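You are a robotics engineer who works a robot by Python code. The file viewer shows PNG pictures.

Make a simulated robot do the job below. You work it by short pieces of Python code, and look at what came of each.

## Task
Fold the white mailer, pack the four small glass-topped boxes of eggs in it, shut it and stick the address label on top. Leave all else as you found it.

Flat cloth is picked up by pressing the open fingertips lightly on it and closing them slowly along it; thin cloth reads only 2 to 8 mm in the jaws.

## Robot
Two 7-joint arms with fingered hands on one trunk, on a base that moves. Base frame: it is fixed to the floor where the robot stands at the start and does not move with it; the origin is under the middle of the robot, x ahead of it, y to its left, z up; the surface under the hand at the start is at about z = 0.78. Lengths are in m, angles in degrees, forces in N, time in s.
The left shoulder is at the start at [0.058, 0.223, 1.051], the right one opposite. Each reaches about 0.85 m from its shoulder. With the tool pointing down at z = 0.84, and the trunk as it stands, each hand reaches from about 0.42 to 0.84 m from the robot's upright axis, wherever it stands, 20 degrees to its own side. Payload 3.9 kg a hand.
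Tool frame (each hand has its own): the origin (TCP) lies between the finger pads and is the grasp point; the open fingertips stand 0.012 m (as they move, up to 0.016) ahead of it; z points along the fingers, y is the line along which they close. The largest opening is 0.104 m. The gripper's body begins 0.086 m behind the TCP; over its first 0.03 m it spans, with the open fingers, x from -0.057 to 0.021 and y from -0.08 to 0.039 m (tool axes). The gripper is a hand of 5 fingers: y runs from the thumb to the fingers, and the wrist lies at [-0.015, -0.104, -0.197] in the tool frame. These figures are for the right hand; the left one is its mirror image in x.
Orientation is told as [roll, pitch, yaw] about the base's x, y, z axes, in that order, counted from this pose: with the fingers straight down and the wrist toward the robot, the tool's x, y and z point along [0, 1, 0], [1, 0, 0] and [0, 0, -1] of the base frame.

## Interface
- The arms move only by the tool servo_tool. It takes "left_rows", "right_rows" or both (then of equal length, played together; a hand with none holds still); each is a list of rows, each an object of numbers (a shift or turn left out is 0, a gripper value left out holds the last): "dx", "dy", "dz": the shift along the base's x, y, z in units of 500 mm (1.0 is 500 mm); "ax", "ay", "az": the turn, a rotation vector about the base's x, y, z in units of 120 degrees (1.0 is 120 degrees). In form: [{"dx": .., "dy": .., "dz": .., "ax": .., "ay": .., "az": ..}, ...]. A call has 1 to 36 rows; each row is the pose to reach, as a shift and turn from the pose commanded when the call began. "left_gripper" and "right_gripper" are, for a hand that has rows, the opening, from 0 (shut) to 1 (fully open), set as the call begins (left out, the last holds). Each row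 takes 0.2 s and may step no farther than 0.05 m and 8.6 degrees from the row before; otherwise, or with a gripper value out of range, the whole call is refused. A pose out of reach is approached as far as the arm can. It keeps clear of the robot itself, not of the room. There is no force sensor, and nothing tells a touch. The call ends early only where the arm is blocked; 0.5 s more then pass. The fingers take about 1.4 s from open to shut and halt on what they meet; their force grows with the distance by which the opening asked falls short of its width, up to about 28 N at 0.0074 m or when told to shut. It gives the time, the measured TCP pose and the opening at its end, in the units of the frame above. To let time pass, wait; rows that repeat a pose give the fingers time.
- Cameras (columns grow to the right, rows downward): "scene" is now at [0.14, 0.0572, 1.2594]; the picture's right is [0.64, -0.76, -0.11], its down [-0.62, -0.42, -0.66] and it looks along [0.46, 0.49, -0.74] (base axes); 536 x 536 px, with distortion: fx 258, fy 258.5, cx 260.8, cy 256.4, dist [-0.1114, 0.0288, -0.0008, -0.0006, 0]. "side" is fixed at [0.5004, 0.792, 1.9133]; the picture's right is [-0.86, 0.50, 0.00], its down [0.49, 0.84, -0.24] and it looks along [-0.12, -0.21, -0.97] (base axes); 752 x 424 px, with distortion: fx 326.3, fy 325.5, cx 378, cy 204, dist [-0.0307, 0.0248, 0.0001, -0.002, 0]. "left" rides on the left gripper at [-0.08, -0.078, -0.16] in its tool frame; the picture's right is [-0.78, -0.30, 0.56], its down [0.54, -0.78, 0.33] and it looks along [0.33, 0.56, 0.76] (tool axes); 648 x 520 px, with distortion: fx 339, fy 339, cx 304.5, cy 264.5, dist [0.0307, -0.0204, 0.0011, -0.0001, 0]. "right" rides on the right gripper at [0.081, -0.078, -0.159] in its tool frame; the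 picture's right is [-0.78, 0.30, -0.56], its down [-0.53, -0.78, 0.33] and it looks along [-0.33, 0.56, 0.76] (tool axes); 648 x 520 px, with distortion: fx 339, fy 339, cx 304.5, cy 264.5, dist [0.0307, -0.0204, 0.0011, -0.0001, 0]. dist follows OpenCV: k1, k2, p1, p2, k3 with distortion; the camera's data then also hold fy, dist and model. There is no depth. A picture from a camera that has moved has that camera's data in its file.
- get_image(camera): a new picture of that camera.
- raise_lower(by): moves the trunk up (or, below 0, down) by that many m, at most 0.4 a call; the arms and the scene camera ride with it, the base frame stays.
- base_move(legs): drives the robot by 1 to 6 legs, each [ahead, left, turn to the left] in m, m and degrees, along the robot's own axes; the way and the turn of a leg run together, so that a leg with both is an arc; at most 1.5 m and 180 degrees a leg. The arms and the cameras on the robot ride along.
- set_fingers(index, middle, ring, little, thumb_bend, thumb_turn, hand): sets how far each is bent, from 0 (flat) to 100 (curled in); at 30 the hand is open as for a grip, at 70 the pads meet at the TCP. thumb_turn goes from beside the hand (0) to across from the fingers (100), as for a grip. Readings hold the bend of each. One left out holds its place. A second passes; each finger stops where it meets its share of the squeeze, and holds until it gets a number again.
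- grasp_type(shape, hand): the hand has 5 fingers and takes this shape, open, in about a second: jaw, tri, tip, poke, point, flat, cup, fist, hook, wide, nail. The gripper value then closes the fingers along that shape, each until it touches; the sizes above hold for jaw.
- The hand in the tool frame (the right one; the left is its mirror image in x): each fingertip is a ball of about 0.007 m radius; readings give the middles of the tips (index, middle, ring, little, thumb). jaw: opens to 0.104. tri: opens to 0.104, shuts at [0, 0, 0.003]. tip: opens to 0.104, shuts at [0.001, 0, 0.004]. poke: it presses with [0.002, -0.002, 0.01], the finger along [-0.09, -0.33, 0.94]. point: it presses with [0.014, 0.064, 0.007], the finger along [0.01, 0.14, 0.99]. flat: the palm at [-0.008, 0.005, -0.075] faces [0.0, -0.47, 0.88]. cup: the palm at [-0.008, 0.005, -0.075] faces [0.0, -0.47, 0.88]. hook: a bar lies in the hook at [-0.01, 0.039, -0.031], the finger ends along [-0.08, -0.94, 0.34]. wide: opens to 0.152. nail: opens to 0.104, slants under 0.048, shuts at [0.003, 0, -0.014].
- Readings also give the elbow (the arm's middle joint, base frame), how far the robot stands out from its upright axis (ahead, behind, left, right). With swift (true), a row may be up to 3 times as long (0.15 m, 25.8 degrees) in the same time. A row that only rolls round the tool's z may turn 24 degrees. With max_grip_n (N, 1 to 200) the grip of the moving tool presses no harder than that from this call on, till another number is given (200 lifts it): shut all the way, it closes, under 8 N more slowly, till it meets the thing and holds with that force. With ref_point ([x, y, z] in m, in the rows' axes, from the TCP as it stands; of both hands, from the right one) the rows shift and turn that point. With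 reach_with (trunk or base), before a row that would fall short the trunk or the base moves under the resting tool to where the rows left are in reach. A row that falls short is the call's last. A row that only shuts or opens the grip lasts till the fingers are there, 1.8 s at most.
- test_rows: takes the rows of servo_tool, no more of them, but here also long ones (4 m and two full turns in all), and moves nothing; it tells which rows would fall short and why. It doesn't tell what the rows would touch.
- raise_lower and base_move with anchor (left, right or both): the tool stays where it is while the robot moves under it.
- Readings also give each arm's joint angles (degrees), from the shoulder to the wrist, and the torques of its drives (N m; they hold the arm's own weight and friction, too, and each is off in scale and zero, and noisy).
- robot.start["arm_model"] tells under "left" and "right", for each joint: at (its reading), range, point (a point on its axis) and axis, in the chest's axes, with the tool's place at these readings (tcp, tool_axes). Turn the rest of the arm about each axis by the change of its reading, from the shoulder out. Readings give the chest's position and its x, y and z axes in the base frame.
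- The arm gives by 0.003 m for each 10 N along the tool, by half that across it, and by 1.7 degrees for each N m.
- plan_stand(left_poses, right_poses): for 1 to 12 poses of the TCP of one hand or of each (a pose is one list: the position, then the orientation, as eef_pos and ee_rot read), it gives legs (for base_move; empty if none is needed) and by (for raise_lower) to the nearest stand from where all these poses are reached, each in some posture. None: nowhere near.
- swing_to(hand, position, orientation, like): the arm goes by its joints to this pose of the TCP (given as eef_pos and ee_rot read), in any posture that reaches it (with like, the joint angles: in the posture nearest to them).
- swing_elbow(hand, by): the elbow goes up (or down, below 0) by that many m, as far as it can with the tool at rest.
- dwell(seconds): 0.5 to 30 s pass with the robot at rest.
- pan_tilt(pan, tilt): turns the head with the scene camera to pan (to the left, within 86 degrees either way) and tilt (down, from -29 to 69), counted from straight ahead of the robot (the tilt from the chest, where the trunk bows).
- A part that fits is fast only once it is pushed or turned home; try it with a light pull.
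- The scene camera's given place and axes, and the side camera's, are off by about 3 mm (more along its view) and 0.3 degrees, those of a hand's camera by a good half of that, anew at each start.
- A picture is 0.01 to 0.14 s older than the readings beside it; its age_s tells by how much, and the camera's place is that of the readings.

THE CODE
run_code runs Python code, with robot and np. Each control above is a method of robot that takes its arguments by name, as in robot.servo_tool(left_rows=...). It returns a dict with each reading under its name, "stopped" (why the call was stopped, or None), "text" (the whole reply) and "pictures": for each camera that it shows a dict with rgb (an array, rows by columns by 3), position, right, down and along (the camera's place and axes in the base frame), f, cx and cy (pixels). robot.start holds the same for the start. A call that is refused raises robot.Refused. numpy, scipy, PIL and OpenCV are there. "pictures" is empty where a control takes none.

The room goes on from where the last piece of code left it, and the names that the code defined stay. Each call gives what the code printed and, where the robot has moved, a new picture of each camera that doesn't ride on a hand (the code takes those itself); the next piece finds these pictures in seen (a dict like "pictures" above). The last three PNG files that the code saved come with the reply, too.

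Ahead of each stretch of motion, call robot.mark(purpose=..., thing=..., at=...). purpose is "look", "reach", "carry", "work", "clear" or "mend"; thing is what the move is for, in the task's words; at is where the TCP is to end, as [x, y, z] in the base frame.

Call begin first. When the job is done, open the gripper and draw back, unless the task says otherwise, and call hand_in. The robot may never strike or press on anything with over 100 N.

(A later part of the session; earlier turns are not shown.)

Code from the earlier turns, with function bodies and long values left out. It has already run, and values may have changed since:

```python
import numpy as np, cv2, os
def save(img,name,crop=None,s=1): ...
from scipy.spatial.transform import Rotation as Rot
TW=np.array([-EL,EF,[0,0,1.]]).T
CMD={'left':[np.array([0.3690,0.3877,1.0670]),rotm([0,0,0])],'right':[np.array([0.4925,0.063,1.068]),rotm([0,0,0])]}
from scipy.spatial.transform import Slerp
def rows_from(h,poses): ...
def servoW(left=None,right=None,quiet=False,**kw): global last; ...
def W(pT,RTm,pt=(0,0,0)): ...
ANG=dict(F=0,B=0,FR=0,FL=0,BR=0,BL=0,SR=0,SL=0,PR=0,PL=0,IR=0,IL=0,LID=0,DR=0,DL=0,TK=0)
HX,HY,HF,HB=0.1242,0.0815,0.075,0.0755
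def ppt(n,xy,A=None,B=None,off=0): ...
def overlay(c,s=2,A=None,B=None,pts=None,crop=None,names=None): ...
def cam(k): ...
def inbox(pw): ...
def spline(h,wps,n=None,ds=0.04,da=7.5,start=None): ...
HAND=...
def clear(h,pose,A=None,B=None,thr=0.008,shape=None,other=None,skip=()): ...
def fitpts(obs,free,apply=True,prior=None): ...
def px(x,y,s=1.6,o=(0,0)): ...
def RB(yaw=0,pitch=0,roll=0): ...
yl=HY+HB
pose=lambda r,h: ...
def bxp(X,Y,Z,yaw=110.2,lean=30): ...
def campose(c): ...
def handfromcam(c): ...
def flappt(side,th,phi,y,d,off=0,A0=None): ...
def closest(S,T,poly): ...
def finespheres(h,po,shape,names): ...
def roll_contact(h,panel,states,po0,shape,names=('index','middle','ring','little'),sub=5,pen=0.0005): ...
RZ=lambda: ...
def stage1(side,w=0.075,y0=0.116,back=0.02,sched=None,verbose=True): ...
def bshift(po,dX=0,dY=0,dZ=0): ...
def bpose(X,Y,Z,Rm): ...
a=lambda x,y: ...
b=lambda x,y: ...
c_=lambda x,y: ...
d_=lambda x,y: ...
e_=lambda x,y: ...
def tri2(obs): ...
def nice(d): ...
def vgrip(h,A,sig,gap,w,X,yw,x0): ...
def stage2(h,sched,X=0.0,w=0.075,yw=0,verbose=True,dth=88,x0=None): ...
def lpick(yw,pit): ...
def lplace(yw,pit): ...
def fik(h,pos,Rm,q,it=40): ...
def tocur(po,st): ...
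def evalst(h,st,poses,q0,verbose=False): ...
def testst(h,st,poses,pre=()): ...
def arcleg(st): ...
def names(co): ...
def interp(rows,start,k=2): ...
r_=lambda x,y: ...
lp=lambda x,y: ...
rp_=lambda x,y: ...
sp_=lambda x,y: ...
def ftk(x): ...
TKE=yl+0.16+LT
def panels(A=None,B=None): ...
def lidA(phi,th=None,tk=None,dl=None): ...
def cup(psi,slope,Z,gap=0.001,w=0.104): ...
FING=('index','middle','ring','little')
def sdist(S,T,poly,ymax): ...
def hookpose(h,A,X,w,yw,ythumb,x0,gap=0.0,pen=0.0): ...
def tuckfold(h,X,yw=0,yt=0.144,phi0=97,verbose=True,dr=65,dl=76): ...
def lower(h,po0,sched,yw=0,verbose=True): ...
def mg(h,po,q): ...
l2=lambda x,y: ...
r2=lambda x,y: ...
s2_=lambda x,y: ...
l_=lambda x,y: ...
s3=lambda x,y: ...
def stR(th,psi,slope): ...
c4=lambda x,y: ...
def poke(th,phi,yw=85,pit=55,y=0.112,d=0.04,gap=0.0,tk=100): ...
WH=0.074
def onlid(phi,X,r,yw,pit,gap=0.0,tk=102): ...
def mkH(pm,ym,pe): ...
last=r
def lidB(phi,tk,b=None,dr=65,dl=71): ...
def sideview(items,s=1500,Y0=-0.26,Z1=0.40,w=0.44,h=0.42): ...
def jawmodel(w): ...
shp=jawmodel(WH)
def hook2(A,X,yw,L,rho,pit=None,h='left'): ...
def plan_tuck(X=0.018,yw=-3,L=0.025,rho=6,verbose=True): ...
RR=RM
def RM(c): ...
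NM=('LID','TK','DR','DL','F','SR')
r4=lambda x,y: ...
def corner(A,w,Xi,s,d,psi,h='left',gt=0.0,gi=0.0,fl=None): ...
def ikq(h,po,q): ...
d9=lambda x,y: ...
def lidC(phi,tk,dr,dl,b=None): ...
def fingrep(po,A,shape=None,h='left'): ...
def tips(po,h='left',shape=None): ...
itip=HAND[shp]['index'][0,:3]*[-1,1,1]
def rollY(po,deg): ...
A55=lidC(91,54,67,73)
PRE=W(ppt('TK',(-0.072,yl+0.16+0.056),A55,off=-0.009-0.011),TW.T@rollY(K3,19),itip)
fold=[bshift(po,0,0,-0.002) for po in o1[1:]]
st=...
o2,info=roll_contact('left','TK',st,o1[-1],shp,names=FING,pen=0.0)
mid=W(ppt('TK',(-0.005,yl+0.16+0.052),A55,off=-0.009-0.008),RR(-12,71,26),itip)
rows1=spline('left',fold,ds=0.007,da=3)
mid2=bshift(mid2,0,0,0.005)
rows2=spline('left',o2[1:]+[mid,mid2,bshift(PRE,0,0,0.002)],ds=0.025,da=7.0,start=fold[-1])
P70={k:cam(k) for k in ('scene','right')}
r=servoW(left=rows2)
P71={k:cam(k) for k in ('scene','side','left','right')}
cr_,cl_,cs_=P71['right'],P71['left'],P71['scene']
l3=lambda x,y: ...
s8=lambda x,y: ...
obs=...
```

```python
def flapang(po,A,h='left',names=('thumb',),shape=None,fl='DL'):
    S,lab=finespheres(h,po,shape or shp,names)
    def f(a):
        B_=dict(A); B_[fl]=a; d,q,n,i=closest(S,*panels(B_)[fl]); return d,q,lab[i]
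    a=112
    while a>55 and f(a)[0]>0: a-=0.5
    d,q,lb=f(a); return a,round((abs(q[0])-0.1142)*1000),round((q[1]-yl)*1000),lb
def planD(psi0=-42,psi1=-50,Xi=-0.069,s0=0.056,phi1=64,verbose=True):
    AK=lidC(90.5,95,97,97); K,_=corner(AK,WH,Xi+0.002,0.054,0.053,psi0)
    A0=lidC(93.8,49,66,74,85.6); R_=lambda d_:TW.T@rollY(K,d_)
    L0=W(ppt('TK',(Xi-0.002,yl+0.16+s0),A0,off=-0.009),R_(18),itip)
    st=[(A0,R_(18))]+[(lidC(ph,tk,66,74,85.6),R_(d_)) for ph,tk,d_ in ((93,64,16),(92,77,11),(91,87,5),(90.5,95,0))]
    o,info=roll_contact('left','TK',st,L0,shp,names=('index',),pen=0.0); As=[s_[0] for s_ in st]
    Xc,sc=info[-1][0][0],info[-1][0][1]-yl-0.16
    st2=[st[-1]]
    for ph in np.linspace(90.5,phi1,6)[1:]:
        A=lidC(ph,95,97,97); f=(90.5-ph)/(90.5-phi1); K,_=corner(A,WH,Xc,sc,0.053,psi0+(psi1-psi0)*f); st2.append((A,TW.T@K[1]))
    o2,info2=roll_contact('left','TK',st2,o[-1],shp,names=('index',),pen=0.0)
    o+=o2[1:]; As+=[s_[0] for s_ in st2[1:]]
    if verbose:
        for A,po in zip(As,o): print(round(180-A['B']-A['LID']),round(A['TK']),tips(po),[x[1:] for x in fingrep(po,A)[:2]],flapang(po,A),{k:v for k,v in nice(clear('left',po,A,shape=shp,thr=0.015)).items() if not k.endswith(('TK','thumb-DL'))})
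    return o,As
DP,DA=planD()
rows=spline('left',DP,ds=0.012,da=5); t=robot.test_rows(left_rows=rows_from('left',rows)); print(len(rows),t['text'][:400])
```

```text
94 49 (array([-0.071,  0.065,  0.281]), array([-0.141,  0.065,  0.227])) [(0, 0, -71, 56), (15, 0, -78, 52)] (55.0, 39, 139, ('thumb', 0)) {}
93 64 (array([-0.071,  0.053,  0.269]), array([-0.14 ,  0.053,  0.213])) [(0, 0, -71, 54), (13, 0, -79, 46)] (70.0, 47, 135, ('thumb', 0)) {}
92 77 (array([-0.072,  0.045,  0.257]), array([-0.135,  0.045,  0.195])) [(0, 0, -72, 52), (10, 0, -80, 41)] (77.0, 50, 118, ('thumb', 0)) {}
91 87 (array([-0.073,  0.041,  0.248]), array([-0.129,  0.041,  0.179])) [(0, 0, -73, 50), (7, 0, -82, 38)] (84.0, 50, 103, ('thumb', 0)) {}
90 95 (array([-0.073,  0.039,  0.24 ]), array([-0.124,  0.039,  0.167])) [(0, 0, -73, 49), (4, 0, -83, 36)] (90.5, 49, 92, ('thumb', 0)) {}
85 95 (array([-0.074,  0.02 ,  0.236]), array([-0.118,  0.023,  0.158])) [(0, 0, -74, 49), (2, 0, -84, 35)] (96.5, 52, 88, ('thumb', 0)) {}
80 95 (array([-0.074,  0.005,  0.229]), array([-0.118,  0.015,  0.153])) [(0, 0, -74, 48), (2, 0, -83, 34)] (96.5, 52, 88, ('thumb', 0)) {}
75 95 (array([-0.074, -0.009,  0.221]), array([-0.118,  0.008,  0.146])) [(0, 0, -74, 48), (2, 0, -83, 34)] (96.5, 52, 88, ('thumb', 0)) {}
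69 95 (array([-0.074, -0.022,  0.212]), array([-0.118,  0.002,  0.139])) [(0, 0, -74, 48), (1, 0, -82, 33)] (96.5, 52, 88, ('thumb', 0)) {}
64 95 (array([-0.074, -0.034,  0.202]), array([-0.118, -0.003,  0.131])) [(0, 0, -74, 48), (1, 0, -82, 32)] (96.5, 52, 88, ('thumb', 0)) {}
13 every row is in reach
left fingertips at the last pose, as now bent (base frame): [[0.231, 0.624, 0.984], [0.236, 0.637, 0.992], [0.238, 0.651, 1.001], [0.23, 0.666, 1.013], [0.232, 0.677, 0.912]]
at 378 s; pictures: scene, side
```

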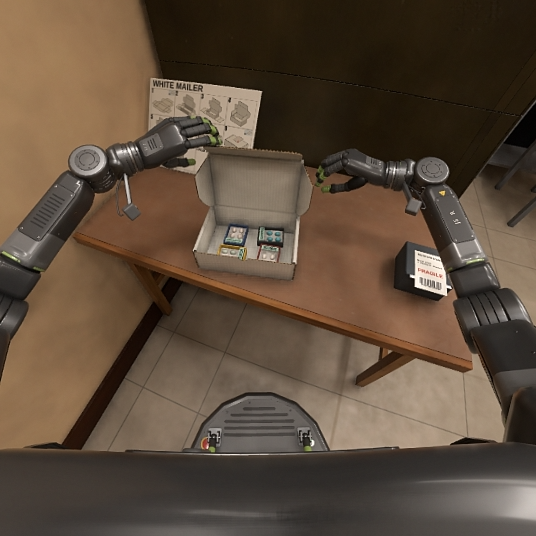

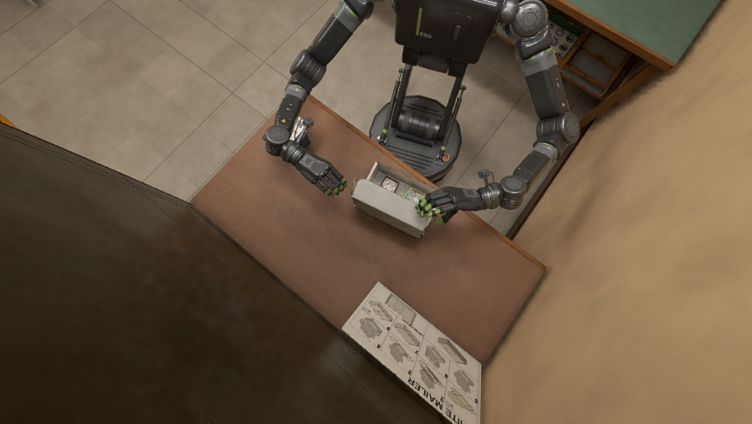

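```python
DP,DA=planD(psi0=-40,psi1=-44,Xi=-0.066,s0=0.059)
def planE(po0,A0,sch,verbose=True):
    st=[(A0,TW.T@po0[1])]+[(lidC(ph,tk,88,88),Rm) for ph,tk,Rm in sch]
    o,info=roll_contact('left','TK',st,po0,shp,names=FING,pen=0.0)
    if verbose:
        for (A,_),po in zip(st,o): print(round(180-A['B']-A['LID']),round(A['TK']),tips(po),[x[1:] for x in fingrep(po,A)[:2]],'tip',np.round(inbox(TW@ppt('TK',(0,TKE),A,off=-0.002))[1:],3),{k:v for k,v in clear('left',po,A,shape=shp,thr=0.015).items() if not k.endswith(('TK','FL','IL','BL'))})
    return o,[s_[0] for s_ in st]
Rk=TW.T@DP[-1][1]; Re=RR(-12,68,38)
sl=Slerp([0,1],Rot.from_matrix([Rk,Re]))
EP,EA=planE(DP[-1],DA[-1],[(63,95,sl(0.5).as_matrix()),(60,96,Re),(52,98,RR(-10,64,34)),(44,101,RR(-8,61,30)),(36,103,RR(-6,60,26)),(29,105,RR(-5,60,24)),(24,105,RR(-5,60,24)),(20,103,RR(-5,60,24))])
rows=spline('left',DP+EP[1:],ds=0.025,da=7.5); t=robot.test_rows(left_rows=rows_from('left',rows)); print(len(rows),t['text'][:300])
RP=[]
for th,ph in ((66,93.5),(80,92),(96,90.5),(96,80),(96,72),(96,64)):
    A=lidC(ph,95,th,97); Rm=RB(80,45,0); po=W(ppt('DR',(0.1142+0.042,yl+0.112),A,off=-0.012),Rm,(0,0,0.003))
    for _ in range(5):
        S,lab=finespheres('right',po,'jaw008',FING+('thumb',)); dd,q_,n,i=closest(S,*panels(A)['DR']); po=(po[0]-TW@(n*dd),po[1])
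    print(th,ph,np.round(inbox(po[0]),3),lab[i],round((q_[0]-0.1142)*1000),round((q_[1]-yl)*1000),nice(clear('right',po,A,thr=0.008)))
```

```text
94 49 (array([-0.068,  0.062,  0.283]), array([-0.141,  0.063,  0.232])) [(0, 0, -68, 59), (15, 0, -75, 56)] (55.0, 39, 139, ('thumb', 0)) {}
93 64 (array([-0.068,  0.05 ,  0.27 ]), array([-0.139,  0.051,  0.217])) [(0, 0, -68, 57), (13, 0, -76, 49)] (71.0, 49, 136, ('thumb', 0)) {}
92 77 (array([-0.069,  0.042,  0.258]), array([-0.135,  0.042,  0.199])) [(0, 0, -69, 55), (11, 0, -77, 44)] (78.0, 52, 122, ('thumb', 0)) {}
91 87 (array([-0.07 ,  0.038,  0.248]), array([-0.129,  0.038,  0.182])) [(0, 0, -70, 53), (7, 0, -79, 41)] (84.5, 53, 106, ('thumb', 0)) {}
90 95 (array([-0.07 ,  0.036,  0.24 ]), array([-0.124,  0.036,  0.169])) [(0, 0, -70, 52), (5, 0, -80, 39)] (90.5, 52, 93, ('thumb', 0)) {}
85 95 (array([-0.071,  0.017,  0.235]), array([-0.118,  0.022,  0.16 ])) [(0, 0, -71, 52), (3, 0, -81, 38)] (96.5, 53, 89, ('thumb', 0)) {}
80 95 (array([-0.071,  0.002,  0.228]), array([-0.118,  0.014,  0.154])) [(0, 0, -71, 52), (3, 0, -81, 38)] (96.5, 53, 89, ('thumb', 0)) {}
75 95 (array([-0.071, -0.012,  0.22 ]), array([-0.118,  0.007,  0.147])) [(0, 0, -71, 52), (3, 0, -80, 38)] (96.5, 52, 89, ('thumb', 0)) {}
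69 95 (array([-0.071, -0.025,  0.211]), array([-0.118,  0.001,  0.14 ])) [(0, 0, -71, 51), (3, 0, -80, 37)] (96.5, 52, 89, ('thumb', 0)) {}
64 95 (array([-0.071, -0.037,  0.201]), array([-0.118, -0.005,  0.132])) [(0, 0, -71, 51), (2, 0, -80, 37)] (96.5, 52, 89, ('thumb', 0)) {}
64 95 (array([-0.071, -0.037,  0.201]), array([-0.118, -0.005,  0.132])) [(0, 0, -71, 51), (2, 0, -80, 37)] tip [-0.046  0.187] {'thumb-DL': 0}
63 95 (array([-0.069, -0.038,  0.199]), array([-0.129, -0.037,  0.134])) [(0, 0, -69, 50), (4, 0, -80, 38)] tip [-0.048  0.184] {'thumb-DL': 9}
60 96 (array([-0.066, -0.042,  0.193]), array([-0.127, -0.074,  0.136])) [(0, 0, -66, 48), (5, 0, -80, 39)] tip [-0.053  0.176] {}
52 98 (array([-0.066, -0.055,  0.174]), array([-0.121, -0.093,  0.116])) [(0, 0, -66, 47), (3, 0, -80, 38)] tip [-0.064  0.155] {}
44 101 (array([-0.066, -0.065,  0.154]), array([-0.115, -0.108,  0.093])) [(0, 0, -66, 45), (2, 0, -81, 37)] tip [-0.071  0.132] {}
36 103 (array([-0.066, -0.073,  0.133]), array([-0.109, -0.117,  0.069])) [(0, 0, -66, 44), (0, 0, -82, 36)] tip [-0.075  0.109] {}
29 105 (array([-0.066, -0.077,  0.115]), array([-0.106, -0.122,  0.049])) [(1, 0, -66, 42), (0, 0, -82, 35)] tip [-0.076  0.089] {}
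24 105 (array([-0.066, -0.081,  0.101]), array([-0.106, -0.125,  0.036])) [(1, 0, -66, 41), (0, 0, -82, 35)] tip [-0.076  0.075] {}
20 103 (array([-0.066, -0.084,  0.091]), array([-0.106, -0.128,  0.025])) [(2, 0, -66, 41), (0, 0, -82, 34)] tip [-0.078  0.064] {'index-F': 8, 'middle-F': 15}
19 every row is in reach
left fingertips at the last pose, as now bent (base frame): [[0.193, 0.59, 0.872], [0.186, 0.603, 0.879], [0.176, 0.614, 0.887], [0.162, 0.618, 0.902], [0.134, 0.599, 0.806]]
66 93.5 [0.151 0.065 0.191] ('index', 0) 43 119 {'index-DR': 0, 'middle-DR': 7}
80 92 [0.142 0.054 0.191] ('index', 0) 45 119 {'index-DR': 0, 'middle-DR': 3}
96 90.5 [0.131 0.044 0.19 ] ('middle', 17) 31 136 {'index-DR': 1, 'middle-TK': 5, 'middle-DR': 0, 'ring-DR': 4}
96 80 [0.131 0.019 0.18 ] ('middle', 17) 26 133 {'index-DR': 2, 'middle-TK': 6, 'middle-DR': 0, 'ring-DR': 4}
96 72 [0.132 0.005 0.171] ('middle', 17) 24 131 {'index-DR': 2, 'middle-DR': 0, 'ring-LID': 6, 'ring-DR': 4}
96 64 [ 0.132 -0.007  0.159] ('middle', 17) 21 128 {'index-DR': 2, 'middle-DR': 0, 'ring-LID': 5, 'ring-DR': 4}
at 378 s; pictures: scene, side
```

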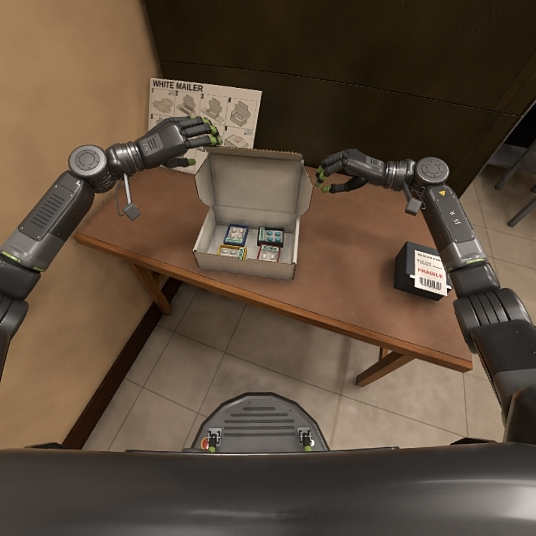

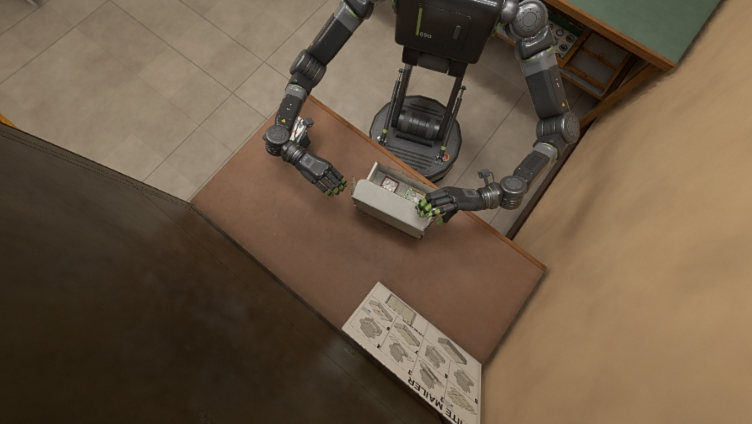

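```python
def poke2(A,yw=76,pit=62,y=0.098,d=0.052,gap=0.0):
    Rm=RB(yw,pit,0); po=W(ppt('DR',(0.1142+d,yl+y),A,off=-0.0095),Rm,HAND['jaw008']['index'][0,:3])
    S,lab=finespheres('right',po,'jaw008',FING+('thumb',)); 
    for _ in range(4):
        S,lab=finespheres('right',po,'jaw008',FING+('thumb',)); dd,q_,n,i=closest(S,*panels(A)['DR']); po=(po[0]-TW@(n*(dd-gap)),po[1])
    return po,(lab[i],round((q_[0]-0.1142)*1000),round((q_[1]-yl)*1000))
DP,DA=planD(psi0=-40,psi1=-44,Xi=-0.066,s0=0.059,verbose=False)
DP[4]=corner(DA[4],WH,-0.0705,0.052,0.053,-40)[0]; DP[3]=(0.5*(DP[2][0]+DP[4][0])+np.array([0,0,-0.0005]),Slerp([0,1],Rot.from_matrix([DP[2][1],DP[4][1]]))(0.5).as_matrix())
RP=[]
for A,dr,gap,pit in zip(DA,(66,66,73,85,97,97,97,97,97,97),(0.012,0.004,0,0,0,0,0,0,0,0),(52,58,62,62,62,62,62,62,62,62)):
    A['DR']=dr; po,inf=poke2(A,pit=pit,gap=gap); RP.append(po)
    print(round(180-A['B']-A['LID']),dr,np.round(inbox(po[0]),3),inf,nice(clear('right',po,A,thr=0.006)))
for A,po in list(zip(DA,DP))[2:6]: print(tips(po),[x[1:] for x in fingrep(po,A)[:2]],flapang(po,A))
def sync(L,R_,sub):
    "resample two waypoint lists (with their starts) alike"
    from scipy.interpolate import PchipInterpolator
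    out=[]
    for al in (L,R_):
        t=np.r_[0,np.cumsum(sub)]; f=PchipInterpolator(t,np.array([a[0] for a in al])); s_=Slerp(t,Rot.from_matrix([a[1] for a in al]))
        out.append([(f(k),s_(k).as_matrix()) for k in range(1,int(t[-1])+1)])
    return out
def pushin(po,A,p): 
    n=panels(A)['TK'][0][:3,2]; return (po[0]+TW@n*p,po[1])
DPc=[pushin(po,A,p) for po,A,p in zip(DP,DA,(0,0.0005,0.001,0.0015,0.002,0.002,0.002,0.002,0.002,0.002))]
la,ra=sync([CMD['left']]+DPc[:5],[CMD['right']]+RP[:5],[2,2,2,2,2])
lb,rb=sync(DPc[4:],RP[4:],[2,2,2,2,2])
t=robot.test_rows(left_rows=rows_from('left',la+lb),right_rows=rows_from('right',ra+rb)); print(t['text'][:200])
```

```text
94 66 [0.165 0.058 0.169] (('index', 0), 52, 98) {}
93 66 [0.157 0.054 0.168] (('index', 0), 52, 98) {'index-DR': 4}
92 73 [0.148 0.047 0.167] (('index', 0), 52, 98) {'index-DR': 0}
91 85 [0.137 0.042 0.166] (('index', 0), 52, 98) {'index-DR': 0, 'middle-DR': 5}
90 97 [0.126 0.039 0.166] (('index', 0), 52, 98) {'index-DR': 0, 'middle-DR': 1}
85 97 [0.126 0.026 0.161] (('index', 0), 52, 98) {'index-DR': 0, 'middle-DR': 1}
80 97 [0.126 0.017 0.155] (('index', 0), 52, 98) {'index-DR': 0, 'middle-DR': 1}
75 97 [0.126 0.009 0.148] (('index', 0), 52, 98) {'index-DR': 0, 'middle-DR': 1}
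69 97 [0.126 0.002 0.141] (('index', 0), 52, 98) {'index-DR': 0, 'middle-DR': 1}
64 97 [ 0.126 -0.004  0.132] (('index', 0), 52, 98) {'index-DR': 0, 'middle-DR': 1}
(array([-0.069,  0.042,  0.258]), array([-0.135,  0.042,  0.199])) [(0, 0, -69, 55), (11, 0, -77, 44)] (78.0, 52, 122, ('thumb', 0))
(array([-0.07 ,  0.039,  0.249]), array([-0.136,  0.041,  0.19 ])) [(1, 0, -70, 52), (9, 0, -77, 39)] (76.0, 52, 114, ('thumb', 0))
(array([-0.071,  0.036,  0.24 ]), array([-0.138,  0.04 ,  0.183])) [(0, 0, -71, 52), (6, 0, -77, 38)] (74.5, 53, 107, ('thumb', 0))
(array([-0.071,  0.017,  0.235]), array([-0.118,  0.022,  0.16 ])) [(0, 0, -71, 52), (3, 0, -81, 38)] (96.5, 53, 89, ('thumb', 0))
every row is in reach
left fingertips at the last pose, as now bent (base frame): [[0.231, 0.62, 0.98], [0.234, 0.633, 0.99], [0.234, 0.647, 1.0], [0.224, 0.66, 1.011], [0.232, 0.677, 0.912]]
right fi
at 378 s; pictures: scene, side
```

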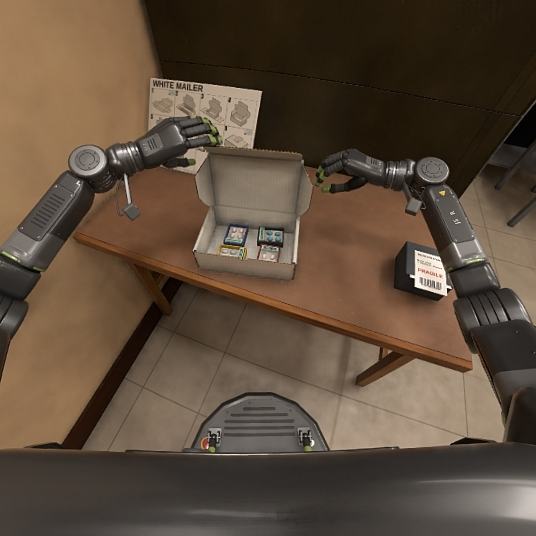

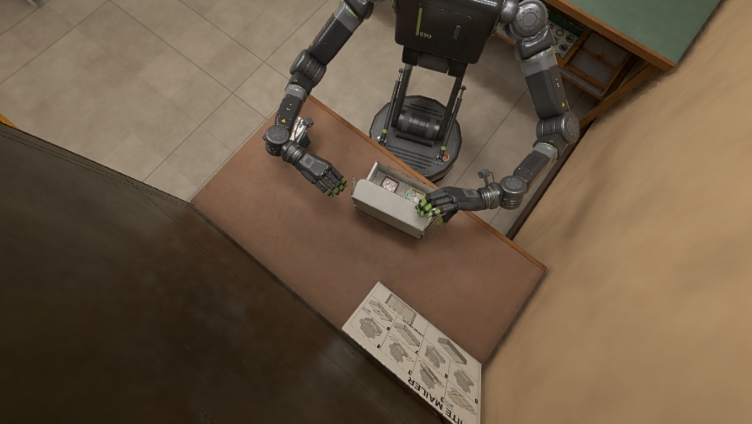

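```python
DA[4]['DL']=97; DA[3]['DL']=87; DA[2]['DL']=78
DP[4]=corner(DA[4],WH,-0.0705,0.052,0.053,-40)[0]; DP[3]=(0.5*(DP[2][0]+DP[4][0])+np.array([0,0,-0.0005]),Slerp([0,1],Rot.from_matrix([DP[2][1],DP[4][1]]))(0.5).as_matrix())
for A,po in list(zip(DA,DP))[2:6]: print(tips(po),[x[1:] for x in fingrep(po,A)[:2]],flapang(po,A))
DPc=[pushin(po,A,p) for po,A,p in zip(DP,DA,(0,0.0005,0.001,0.0015,0.002,0.002,0.002,0.002,0.002,0.002))]
la,ra=sync([CMD['left']]+DPc[:5],[CMD['right']]+RP[:5],[2,2,2,2,2])
assert 92<flapang(DP[4],DA[4])[0]<101
robot.mark(purpose='work',thing='dust flaps and tuck of the white mailer',at=[float(x) for x in DPc[4][0]])
r=servoW(left=la,right=ra)
P72={k:cam(k) for k in ('scene','side','left','right')}
print(r['left_fingertips'])
save(overlay(P72['right'],1.6,DA[4],names=NM),'a.png'); save(overlay(P72['left'],1.6,DA[4],names=NM),'b.png'); save(overlay(P72['scene'],7,DA[4],crop=(175,130,335,290),names=NM),'c.png')
```

```text
(array([-0.069,  0.042,  0.258]), array([-0.135,  0.042,  0.199])) [(0, 0, -69, 55), (11, 0, -77, 44)] (78.0, 52, 122, ('thumb', 0))
(array([-0.069,  0.039,  0.249]), array([-0.126,  0.038,  0.181])) [(1, 0, -69, 52), (8, 0, -79, 39)] (87.5, 51, 105, ('thumb', 0))
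(array([-0.07 ,  0.036,  0.24 ]), array([-0.117,  0.034,  0.165])) [(0, 0, -70, 52), (4, 0, -81, 39)] (97.5, 53, 89, ('thumb', 0))
(array([-0.071,  0.017,  0.235]), array([-0.118,  0.022,  0.16 ])) [(0, 0, -71, 52), (3, 0, -81, 38)] (96.5, 53, 89, ('thumb', 0))
left err [1.3488 0.8516 0.6167] rot [ 0.0242 -0.4384 -0.1875] w 0.0731 q [37.6, 31.4, -27.0, 79.5, 139.6, -43.2, -107.3]
right err [-0.6202 -2.272  -0.1583] rot [ 0.1806 -0.2071  0.0679] w 0.0075 q [33.2, 24.7, -16.2, 76.9, -57.0, 57.0, 97.5]
[[-0.0055, 0.0444, 0.0038], [0.0112, 0.0438, 0.0043], [0.0262, 0.0435, 0.0002], [0.0408, 0.0457, -0.0136], [-0.0001, -0.0447, 0.0027]]
at 381 s; pictures: scene, side, a.png, b.png, c.png
```

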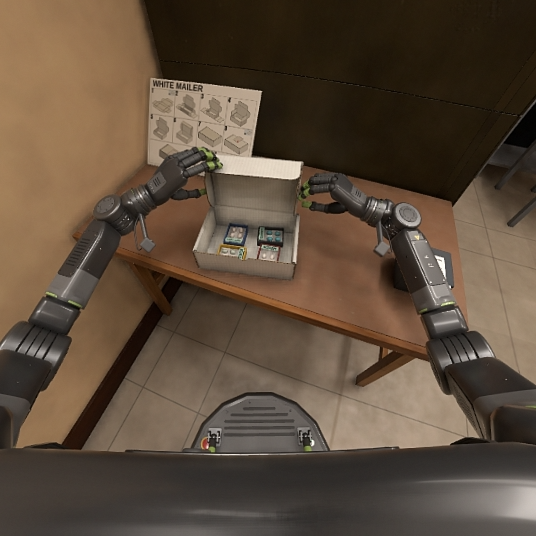

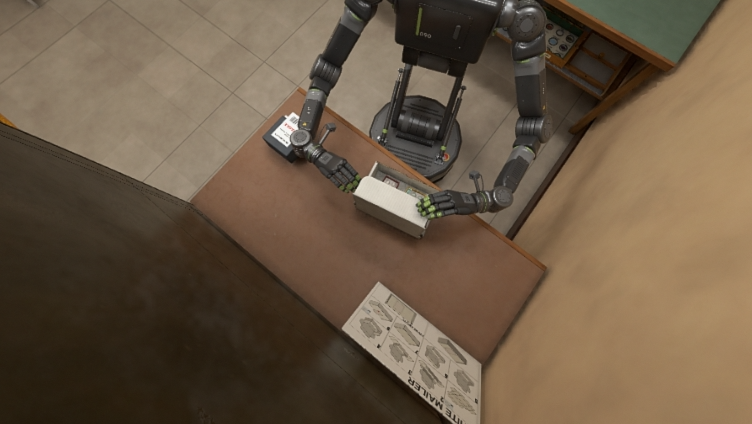

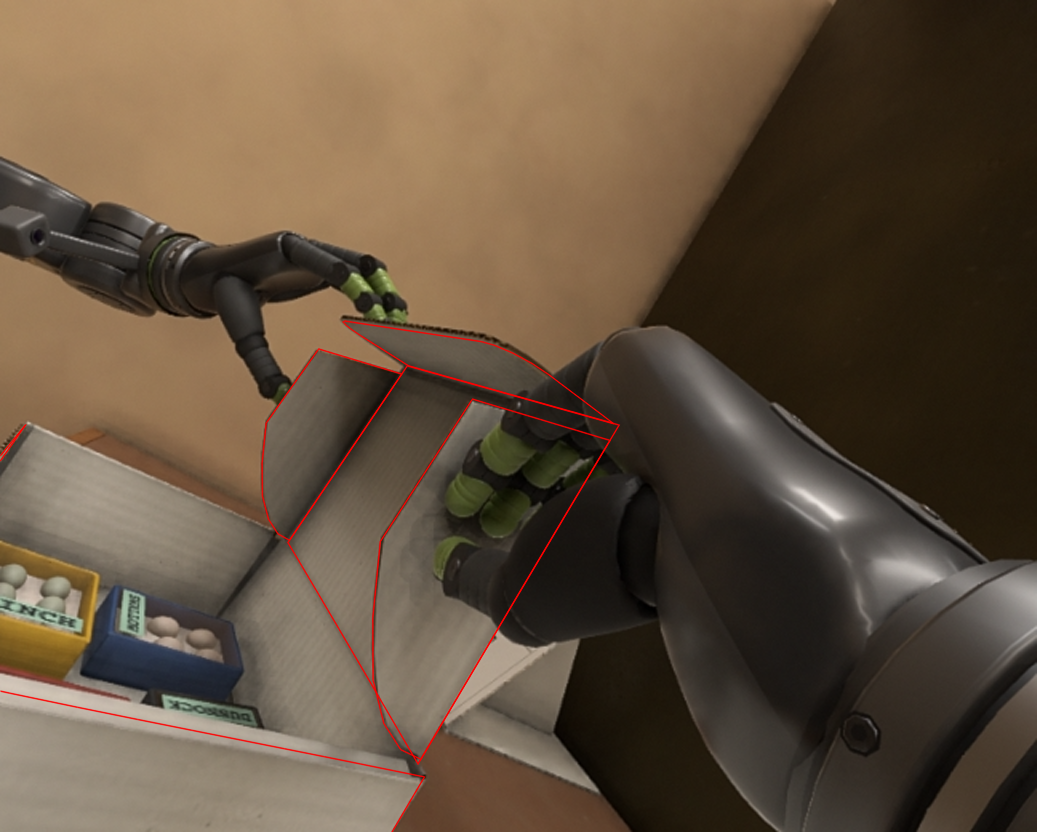

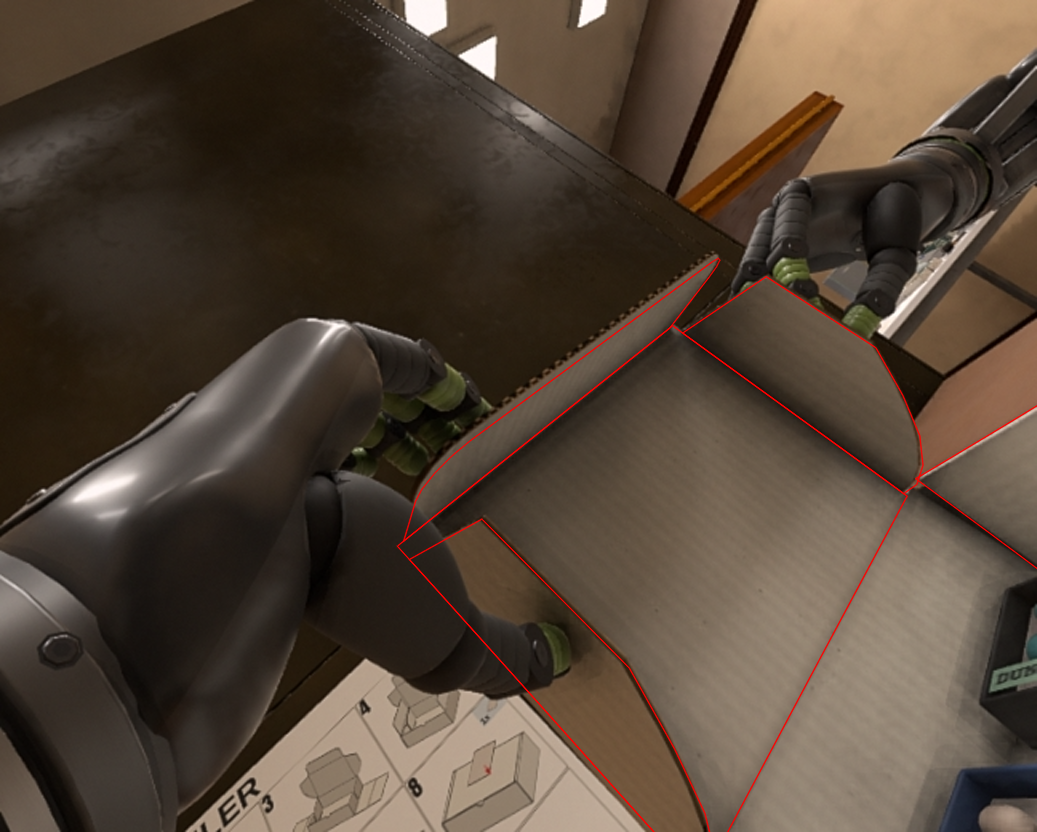

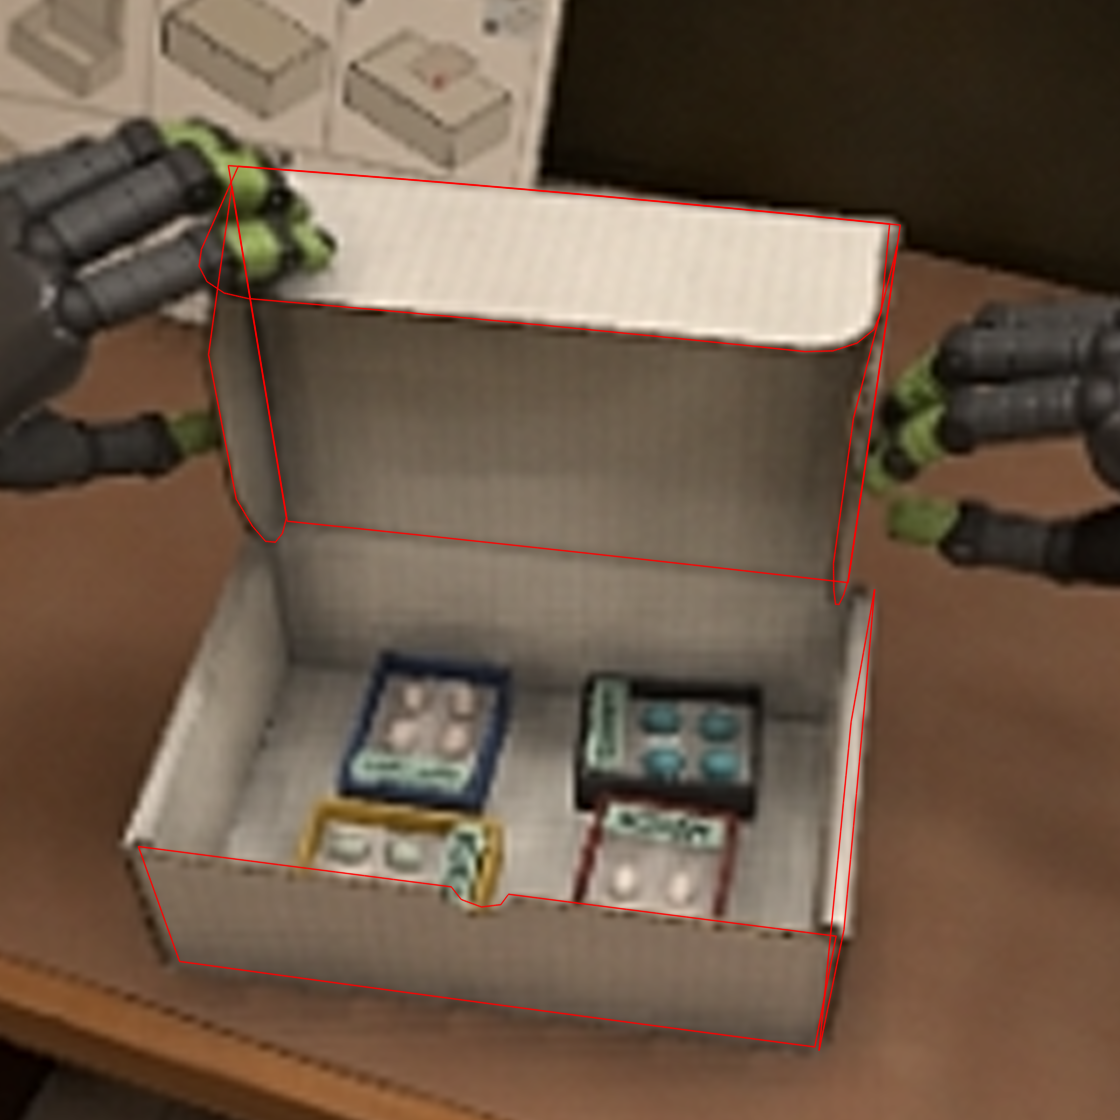

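```python
lb,rb=sync(DPc[4:8],RP[4:8],[2,2,2])
robot.mark(purpose='work',thing='lid of the white mailer',at=[float(x) for x in DPc[7][0]])
r=servoW(left=lb,right=rb)
P73={k:cam(k) for k in ('scene','side','left','right')}
print(r['left_fingertips'])
save(overlay(P73['right'],1.6,DA[7],names=NM),'a.png'); save(overlay(P73['left'],1.6,DA[7],names=NM),'b.png'); save(overlay(P73['scene'],7,DA[7],crop=(175,130,335,290),names=NM),'c.png')
```

```text
left err [ 0.756  -0.9734  1.9209] rot [ 0.1249 -0.4324 -0.1998] w 0.0765 q [30.8, 26.6, -17.7, 76.7, 140.6, -59.4, -122.2]
right err [0.5199 0.8382 0.9942] rot [ 0.2276 -0.2089 -0.0203] w 0.0073 q [26.9, 24.8, -14.2, 82.8, -58.1, 56.1, 97.3]
[[-0.0055, 0.0435, 0.0037], [0.0112, 0.0438, 0.0043], [0.0262, 0.0435, 0.0002], [0.0408, 0.0457, -0.0136], [-0.0001, -0.0442, 0.0037]]
at 383 s; pictures: scene, side, a.png, b.png, c.png
```

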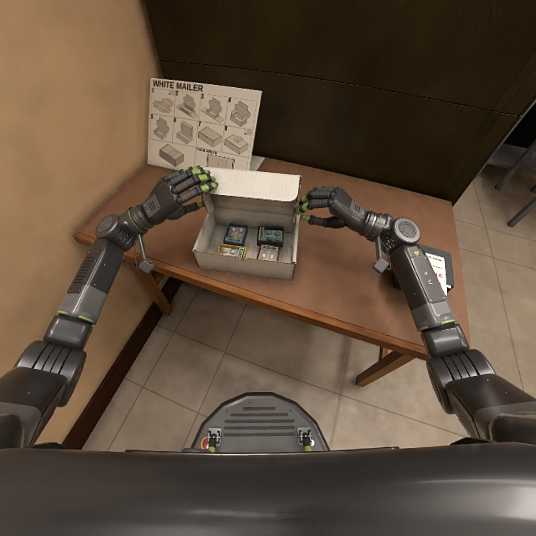

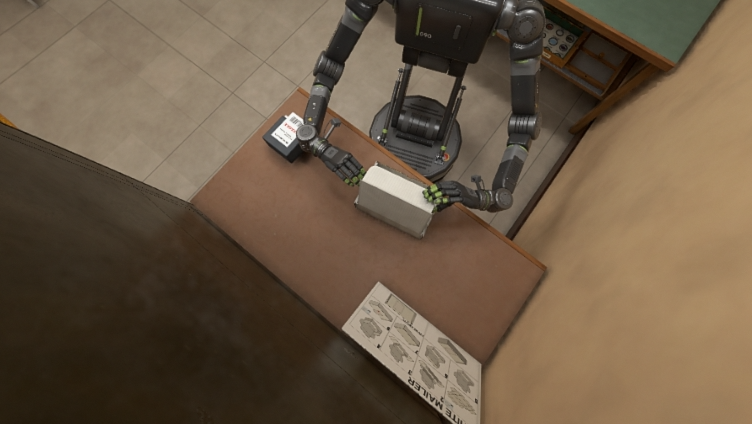

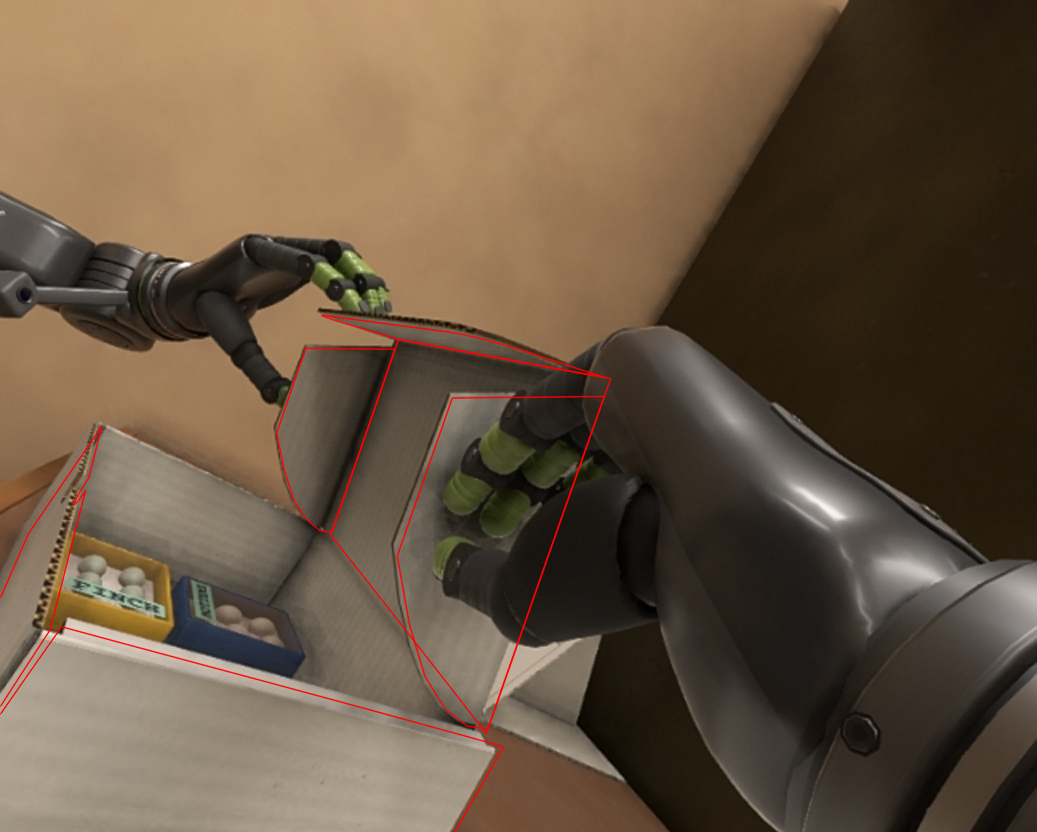

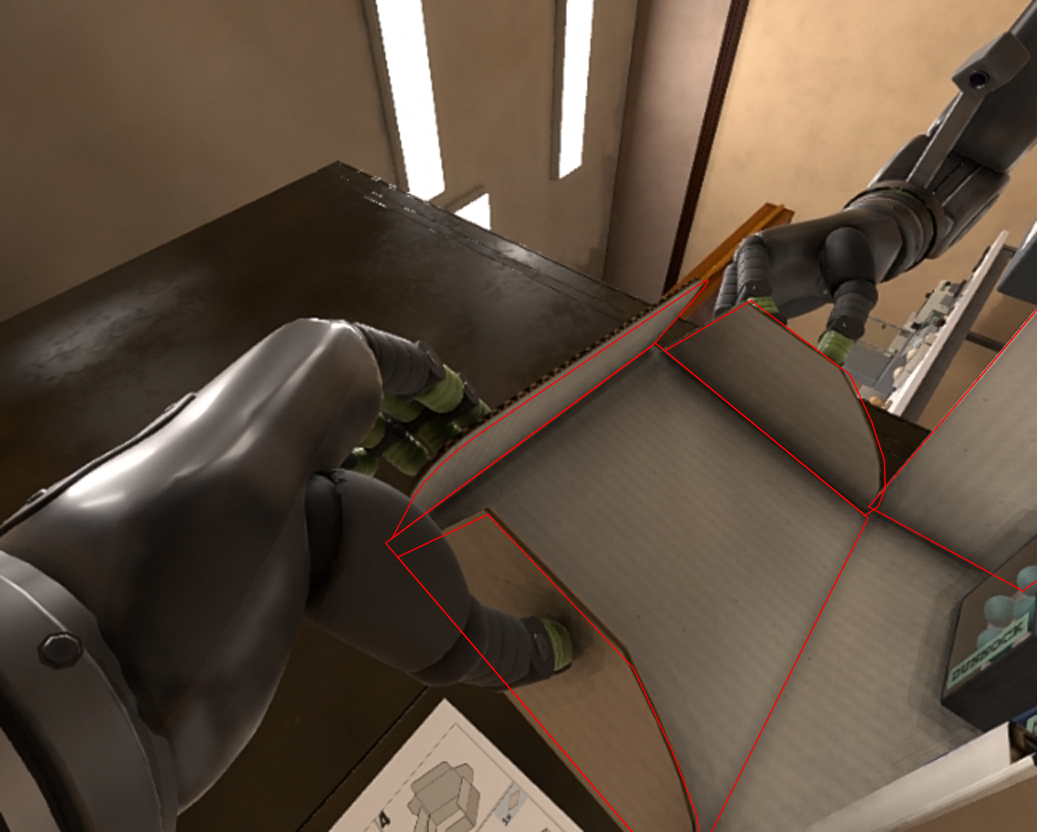

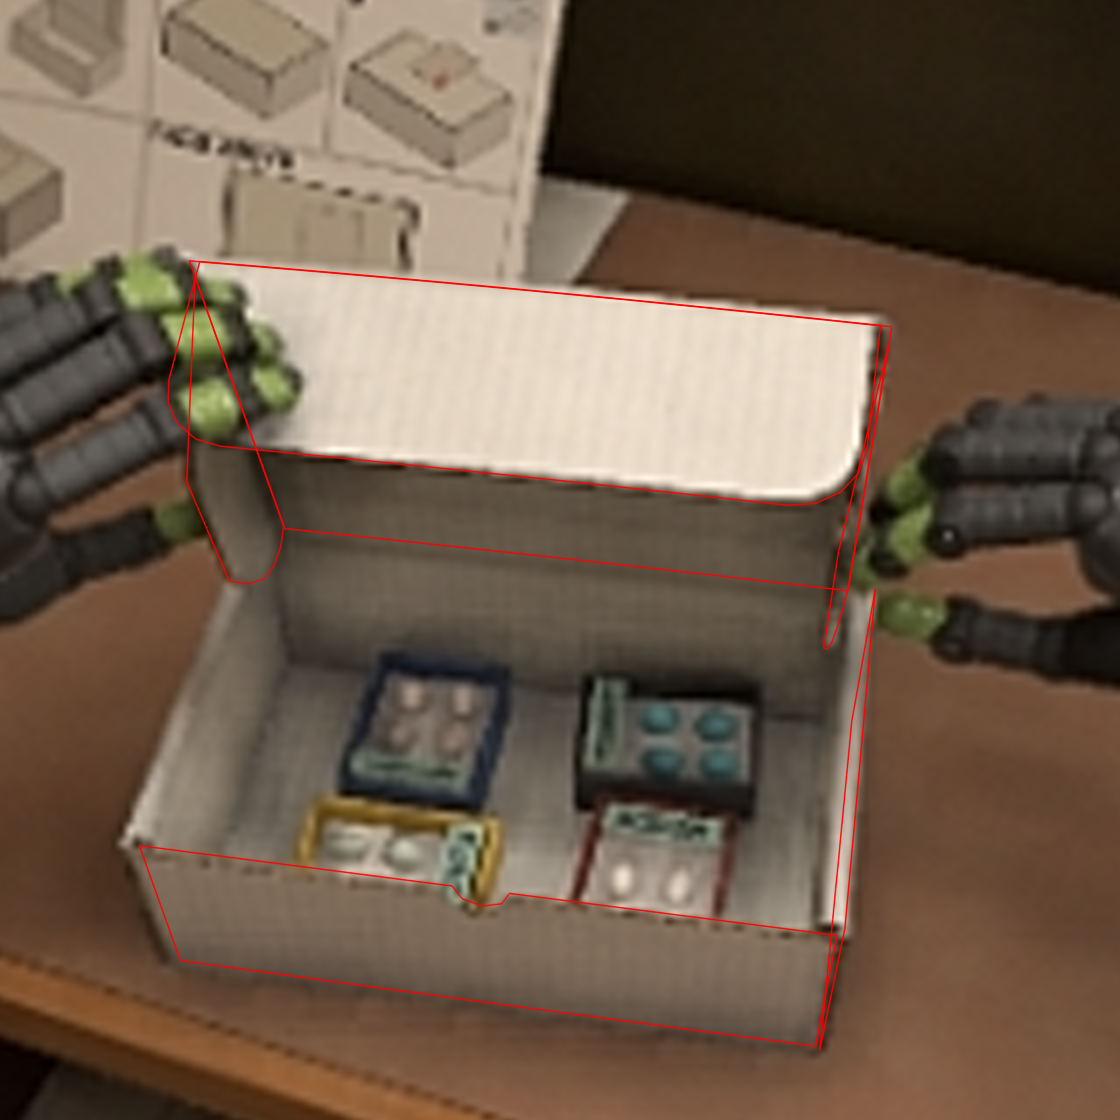

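```python
lb,rb=sync(DPc[7:],RP[7:],[2,2])
robot.mark(purpose='work',thing='lid of the white mailer',at=[float(x) for x in DPc[-1][0]])
r=servoW(left=lb,right=rb)
P74={k:cam(k) for k in ('scene','side','left','right')}
print(r['left_fingertips'])
save(overlay(P74['right'],1.6,DA[-1],names=NM),'a.png'); save(P74['left'],'b.png',s=1.6); save(overlay(P74['scene'],7,DA[-1],crop=(175,130,335,290),names=NM),'c.png')
```

```text
left err [ 0.0818 -1.066   1.5228] rot [-0.0373 -0.6682 -0.0243] w 0.0724 q [29.2, 24.1, -15.0, 72.2, 141.5, -69.7, -132.9]
right err [-0.6381  0.8599  1.5026] rot [ 0.2276 -0.2089 -0.0203] w 0.0078 q [24.0, 24.7, -13.9, 84.2, -57.7, 55.8, 95.3]
[[-0.0075, 0.0438, 0.0039], [0.0112, 0.0438, 0.0043], [0.0262, 0.0435, 0.0002], [0.0408, 0.0457, -0.0136], [0.0004, -0.045, 0.0038]]
at 384 s; pictures: scene, side, a.png, b.png, c.png
```

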